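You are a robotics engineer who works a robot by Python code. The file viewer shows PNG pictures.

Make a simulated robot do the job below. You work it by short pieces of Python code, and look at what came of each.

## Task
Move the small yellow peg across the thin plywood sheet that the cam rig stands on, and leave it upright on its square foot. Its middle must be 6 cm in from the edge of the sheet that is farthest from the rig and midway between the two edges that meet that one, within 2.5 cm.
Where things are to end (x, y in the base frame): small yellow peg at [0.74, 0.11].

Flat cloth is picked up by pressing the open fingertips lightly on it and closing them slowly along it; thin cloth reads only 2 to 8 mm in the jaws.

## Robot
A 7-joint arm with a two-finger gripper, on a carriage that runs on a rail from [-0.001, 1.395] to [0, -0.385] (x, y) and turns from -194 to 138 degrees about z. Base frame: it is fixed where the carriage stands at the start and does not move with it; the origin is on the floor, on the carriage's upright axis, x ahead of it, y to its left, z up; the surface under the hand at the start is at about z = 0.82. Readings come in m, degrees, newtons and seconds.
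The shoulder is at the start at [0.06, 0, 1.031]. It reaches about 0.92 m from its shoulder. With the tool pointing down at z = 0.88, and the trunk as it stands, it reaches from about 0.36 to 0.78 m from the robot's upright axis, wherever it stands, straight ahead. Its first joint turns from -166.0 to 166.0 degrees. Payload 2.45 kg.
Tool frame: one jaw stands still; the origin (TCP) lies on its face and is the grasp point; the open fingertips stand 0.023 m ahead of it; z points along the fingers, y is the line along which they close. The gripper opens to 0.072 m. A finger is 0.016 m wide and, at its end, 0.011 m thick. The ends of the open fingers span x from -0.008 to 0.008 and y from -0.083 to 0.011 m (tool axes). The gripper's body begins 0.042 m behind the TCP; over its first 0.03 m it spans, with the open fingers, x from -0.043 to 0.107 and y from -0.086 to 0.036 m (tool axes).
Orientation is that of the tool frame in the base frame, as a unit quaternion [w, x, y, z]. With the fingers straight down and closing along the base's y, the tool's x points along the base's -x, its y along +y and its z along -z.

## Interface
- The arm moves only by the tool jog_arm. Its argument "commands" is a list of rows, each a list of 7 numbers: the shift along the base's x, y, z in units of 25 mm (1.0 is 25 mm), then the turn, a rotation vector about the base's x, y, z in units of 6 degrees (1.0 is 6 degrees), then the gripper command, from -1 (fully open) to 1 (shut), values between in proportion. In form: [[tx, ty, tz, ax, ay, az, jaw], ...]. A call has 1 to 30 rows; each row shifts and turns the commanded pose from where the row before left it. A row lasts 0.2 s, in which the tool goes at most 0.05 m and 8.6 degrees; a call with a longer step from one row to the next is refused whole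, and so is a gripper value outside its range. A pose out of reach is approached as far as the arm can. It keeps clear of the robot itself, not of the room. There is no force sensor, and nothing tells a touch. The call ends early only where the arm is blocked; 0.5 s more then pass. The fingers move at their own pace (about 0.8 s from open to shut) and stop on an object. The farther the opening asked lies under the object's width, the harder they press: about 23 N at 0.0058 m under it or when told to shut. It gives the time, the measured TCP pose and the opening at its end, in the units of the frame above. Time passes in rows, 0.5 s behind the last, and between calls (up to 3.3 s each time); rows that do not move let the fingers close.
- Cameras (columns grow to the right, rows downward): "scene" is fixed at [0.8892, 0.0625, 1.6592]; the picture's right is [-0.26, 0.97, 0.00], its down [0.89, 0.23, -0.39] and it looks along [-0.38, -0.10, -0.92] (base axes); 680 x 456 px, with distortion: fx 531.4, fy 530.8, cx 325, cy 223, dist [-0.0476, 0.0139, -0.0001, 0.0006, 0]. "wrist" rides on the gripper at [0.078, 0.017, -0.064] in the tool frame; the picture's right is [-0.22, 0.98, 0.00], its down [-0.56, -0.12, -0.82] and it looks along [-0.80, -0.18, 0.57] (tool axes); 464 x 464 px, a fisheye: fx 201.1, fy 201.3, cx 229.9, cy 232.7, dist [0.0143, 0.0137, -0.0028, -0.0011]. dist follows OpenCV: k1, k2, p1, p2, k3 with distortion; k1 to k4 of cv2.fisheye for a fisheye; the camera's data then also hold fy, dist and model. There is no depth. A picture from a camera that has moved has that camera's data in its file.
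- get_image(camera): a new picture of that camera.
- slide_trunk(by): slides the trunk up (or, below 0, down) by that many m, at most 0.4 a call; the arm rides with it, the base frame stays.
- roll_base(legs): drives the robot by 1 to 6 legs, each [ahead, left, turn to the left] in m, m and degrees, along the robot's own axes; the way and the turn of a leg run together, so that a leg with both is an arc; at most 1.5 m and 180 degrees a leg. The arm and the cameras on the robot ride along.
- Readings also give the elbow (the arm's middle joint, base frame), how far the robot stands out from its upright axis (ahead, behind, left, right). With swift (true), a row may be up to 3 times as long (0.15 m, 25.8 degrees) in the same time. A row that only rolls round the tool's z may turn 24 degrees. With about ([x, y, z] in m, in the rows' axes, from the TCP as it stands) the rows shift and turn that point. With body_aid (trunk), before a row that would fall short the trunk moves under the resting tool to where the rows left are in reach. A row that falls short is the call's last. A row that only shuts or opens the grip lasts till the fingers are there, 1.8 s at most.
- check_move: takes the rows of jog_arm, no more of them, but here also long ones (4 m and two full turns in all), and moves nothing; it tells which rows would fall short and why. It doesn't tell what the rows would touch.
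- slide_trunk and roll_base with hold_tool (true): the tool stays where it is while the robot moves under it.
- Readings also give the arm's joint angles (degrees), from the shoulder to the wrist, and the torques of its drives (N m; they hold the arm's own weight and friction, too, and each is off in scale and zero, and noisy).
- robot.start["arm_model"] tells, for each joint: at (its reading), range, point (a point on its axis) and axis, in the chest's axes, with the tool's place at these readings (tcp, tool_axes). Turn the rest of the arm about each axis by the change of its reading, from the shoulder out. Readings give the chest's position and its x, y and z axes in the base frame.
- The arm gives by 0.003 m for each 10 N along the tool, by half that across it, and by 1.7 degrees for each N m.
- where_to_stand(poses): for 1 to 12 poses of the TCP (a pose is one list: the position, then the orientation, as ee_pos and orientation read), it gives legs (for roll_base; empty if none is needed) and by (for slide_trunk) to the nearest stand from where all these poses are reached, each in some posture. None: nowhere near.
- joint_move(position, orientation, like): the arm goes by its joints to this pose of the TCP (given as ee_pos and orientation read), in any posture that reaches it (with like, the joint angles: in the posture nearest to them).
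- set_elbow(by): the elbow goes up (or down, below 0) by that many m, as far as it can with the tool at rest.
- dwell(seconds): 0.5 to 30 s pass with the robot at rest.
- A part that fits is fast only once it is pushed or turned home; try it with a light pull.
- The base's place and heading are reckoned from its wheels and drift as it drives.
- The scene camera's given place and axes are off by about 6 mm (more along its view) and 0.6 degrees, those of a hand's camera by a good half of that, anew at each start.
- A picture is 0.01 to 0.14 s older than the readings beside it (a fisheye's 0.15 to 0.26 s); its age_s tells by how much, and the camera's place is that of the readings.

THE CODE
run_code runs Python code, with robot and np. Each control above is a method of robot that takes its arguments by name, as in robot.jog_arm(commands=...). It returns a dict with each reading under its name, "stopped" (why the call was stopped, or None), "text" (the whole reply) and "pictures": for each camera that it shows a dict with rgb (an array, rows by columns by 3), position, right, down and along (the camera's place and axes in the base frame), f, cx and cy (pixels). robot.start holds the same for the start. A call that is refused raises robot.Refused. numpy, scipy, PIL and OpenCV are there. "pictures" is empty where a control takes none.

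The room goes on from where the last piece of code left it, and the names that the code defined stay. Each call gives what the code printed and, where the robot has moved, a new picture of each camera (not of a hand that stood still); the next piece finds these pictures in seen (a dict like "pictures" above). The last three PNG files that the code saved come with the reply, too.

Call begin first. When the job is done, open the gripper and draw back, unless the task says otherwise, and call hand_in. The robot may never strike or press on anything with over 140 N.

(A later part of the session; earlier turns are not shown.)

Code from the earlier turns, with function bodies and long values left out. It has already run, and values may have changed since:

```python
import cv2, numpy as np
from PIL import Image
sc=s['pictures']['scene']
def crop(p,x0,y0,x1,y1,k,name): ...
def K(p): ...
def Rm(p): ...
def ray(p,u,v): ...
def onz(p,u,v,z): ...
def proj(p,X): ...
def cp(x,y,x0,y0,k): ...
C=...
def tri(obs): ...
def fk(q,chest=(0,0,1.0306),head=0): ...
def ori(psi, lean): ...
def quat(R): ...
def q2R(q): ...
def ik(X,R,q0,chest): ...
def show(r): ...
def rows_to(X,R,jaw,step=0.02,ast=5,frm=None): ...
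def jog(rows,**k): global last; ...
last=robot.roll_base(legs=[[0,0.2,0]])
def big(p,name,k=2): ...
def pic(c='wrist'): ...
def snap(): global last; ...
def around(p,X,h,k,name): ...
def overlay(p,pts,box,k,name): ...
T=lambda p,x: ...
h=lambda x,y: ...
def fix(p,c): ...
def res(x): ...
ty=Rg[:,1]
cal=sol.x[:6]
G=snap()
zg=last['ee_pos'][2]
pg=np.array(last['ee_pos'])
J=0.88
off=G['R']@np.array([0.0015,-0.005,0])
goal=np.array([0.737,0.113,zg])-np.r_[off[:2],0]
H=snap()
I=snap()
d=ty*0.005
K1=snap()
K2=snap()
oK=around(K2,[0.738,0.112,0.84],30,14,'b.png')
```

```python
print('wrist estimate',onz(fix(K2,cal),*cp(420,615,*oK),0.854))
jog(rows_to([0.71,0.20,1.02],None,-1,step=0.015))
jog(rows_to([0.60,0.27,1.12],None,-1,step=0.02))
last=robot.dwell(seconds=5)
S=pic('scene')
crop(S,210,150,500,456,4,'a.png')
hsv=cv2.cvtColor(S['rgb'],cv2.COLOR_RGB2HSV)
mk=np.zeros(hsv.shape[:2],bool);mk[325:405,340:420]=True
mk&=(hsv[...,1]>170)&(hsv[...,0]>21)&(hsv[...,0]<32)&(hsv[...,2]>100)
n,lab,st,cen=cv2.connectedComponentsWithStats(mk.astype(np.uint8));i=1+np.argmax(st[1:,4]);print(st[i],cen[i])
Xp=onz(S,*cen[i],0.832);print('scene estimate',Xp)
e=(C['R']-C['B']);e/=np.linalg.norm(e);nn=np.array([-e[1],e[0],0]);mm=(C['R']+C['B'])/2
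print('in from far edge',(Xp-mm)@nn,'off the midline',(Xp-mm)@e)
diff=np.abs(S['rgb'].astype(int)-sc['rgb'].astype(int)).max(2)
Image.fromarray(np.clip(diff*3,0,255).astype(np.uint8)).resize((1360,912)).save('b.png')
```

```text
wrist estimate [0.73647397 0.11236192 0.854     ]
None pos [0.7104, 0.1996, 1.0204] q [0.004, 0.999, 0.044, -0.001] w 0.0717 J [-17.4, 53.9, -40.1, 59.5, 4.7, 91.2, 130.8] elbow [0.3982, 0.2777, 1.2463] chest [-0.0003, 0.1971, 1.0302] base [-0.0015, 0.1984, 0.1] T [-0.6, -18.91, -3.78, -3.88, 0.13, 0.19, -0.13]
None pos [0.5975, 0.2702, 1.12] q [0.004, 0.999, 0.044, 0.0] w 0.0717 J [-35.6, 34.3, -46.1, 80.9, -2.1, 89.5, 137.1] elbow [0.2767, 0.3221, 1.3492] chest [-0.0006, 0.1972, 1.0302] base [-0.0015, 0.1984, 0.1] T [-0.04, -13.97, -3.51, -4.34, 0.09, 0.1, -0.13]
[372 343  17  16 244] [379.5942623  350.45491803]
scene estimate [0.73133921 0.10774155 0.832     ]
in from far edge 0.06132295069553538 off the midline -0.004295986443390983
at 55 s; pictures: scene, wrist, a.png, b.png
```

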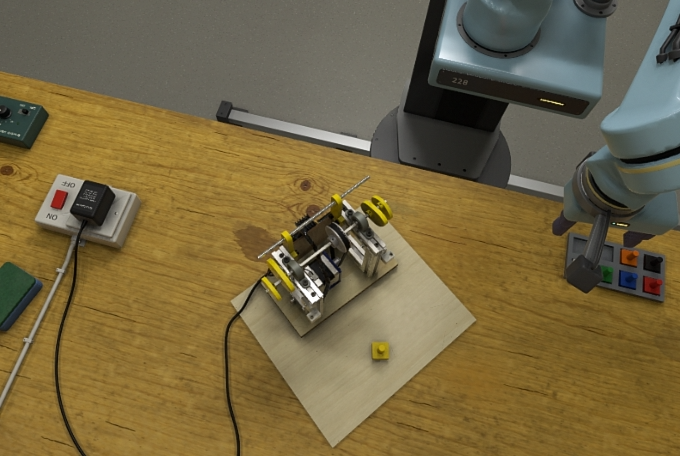

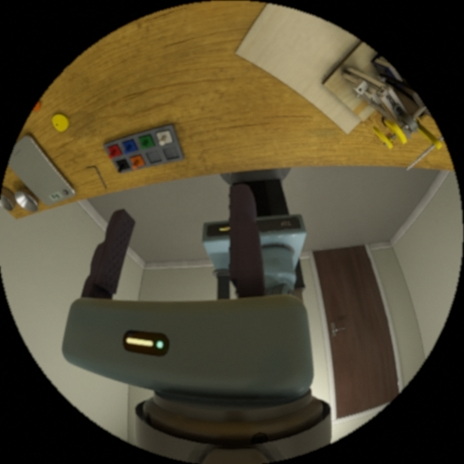

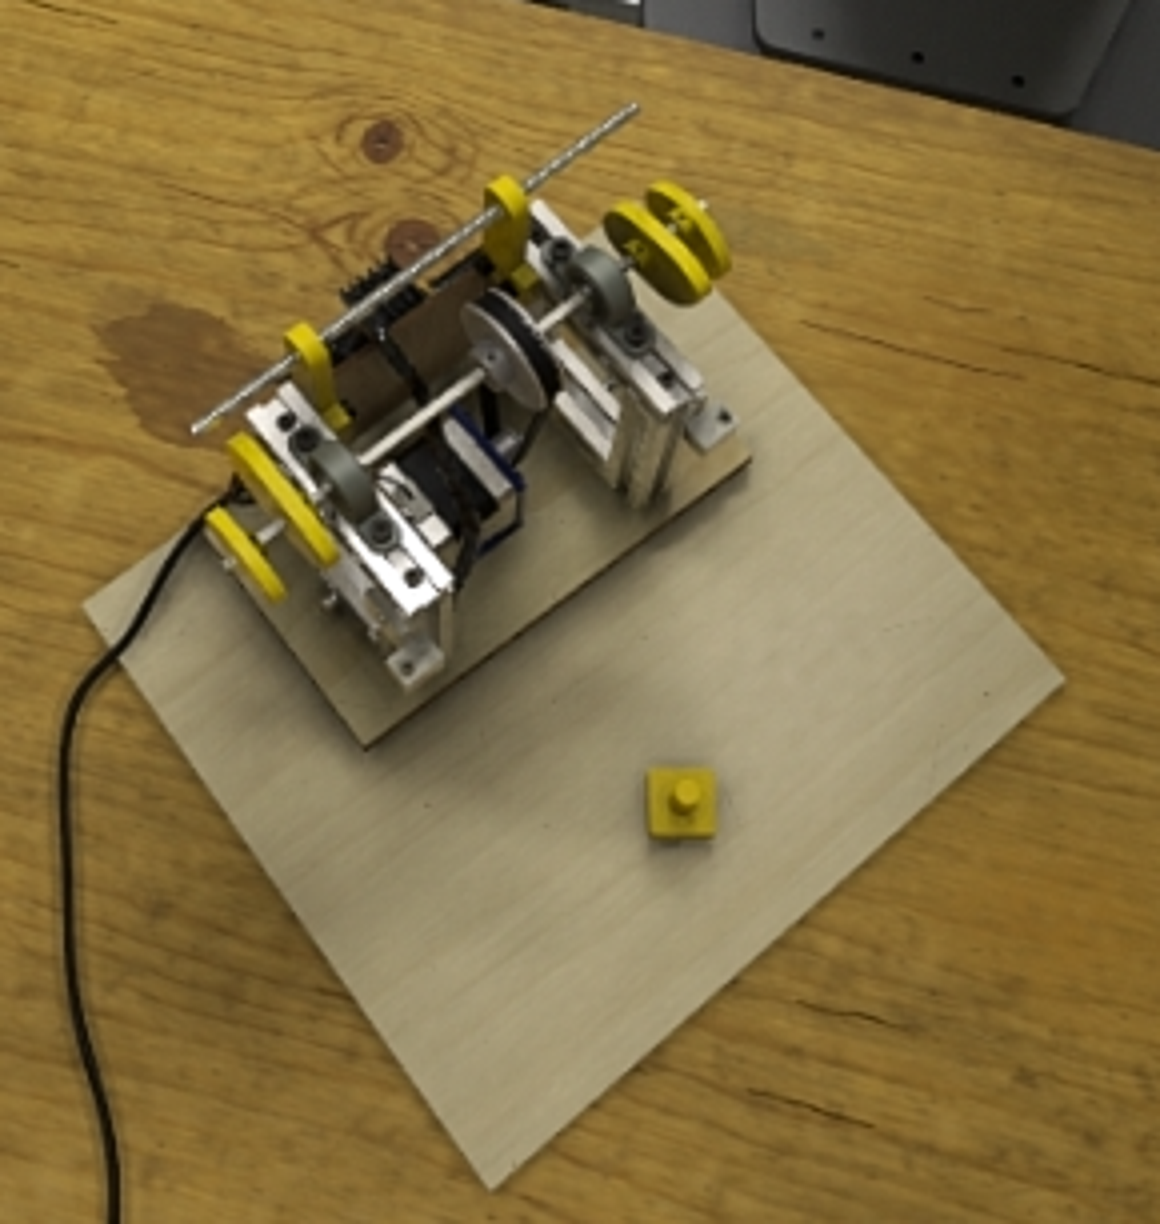

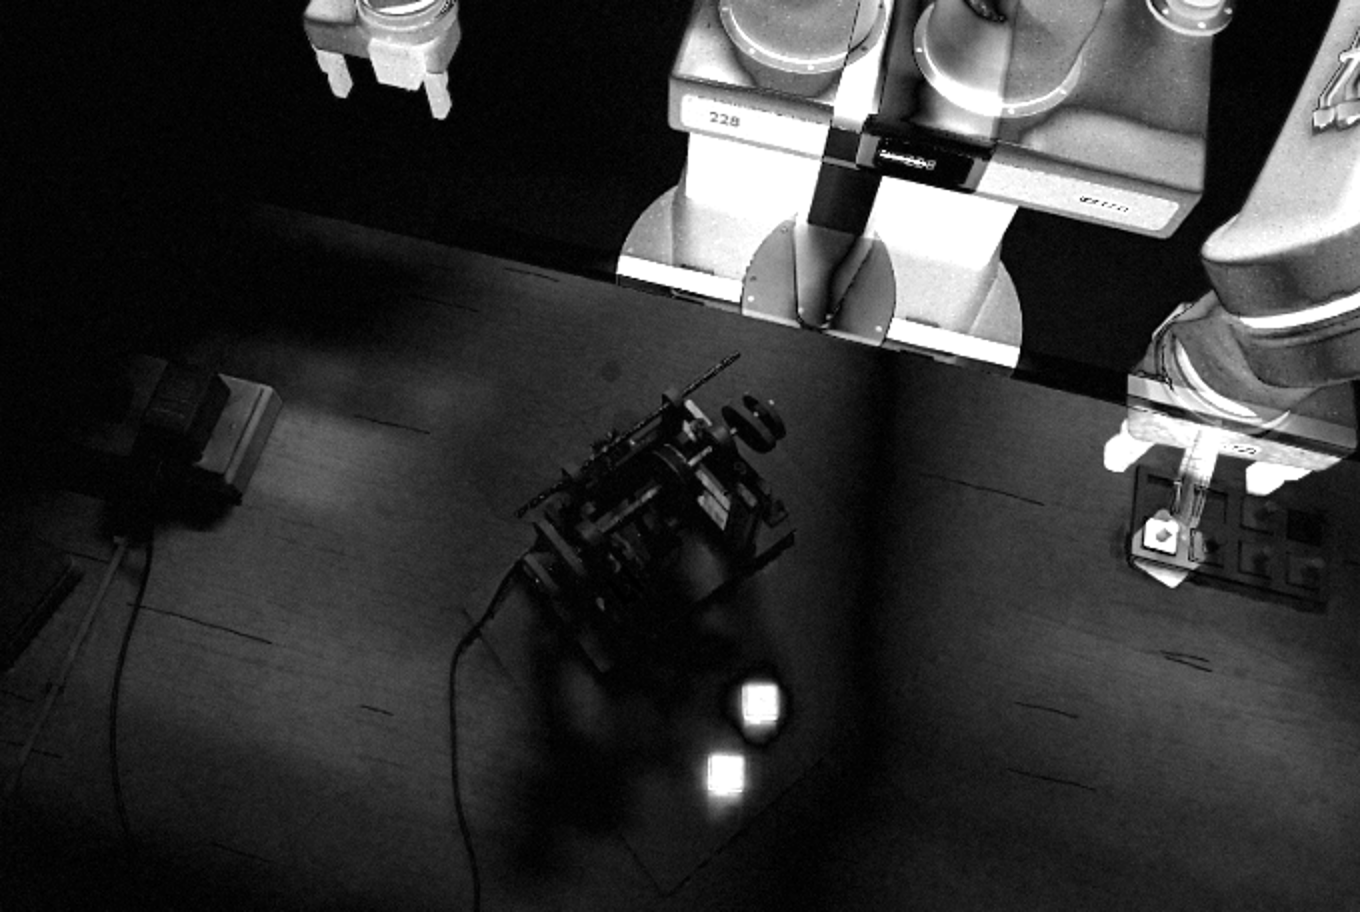

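Request:
hand_in()

```text
Handed in.
```

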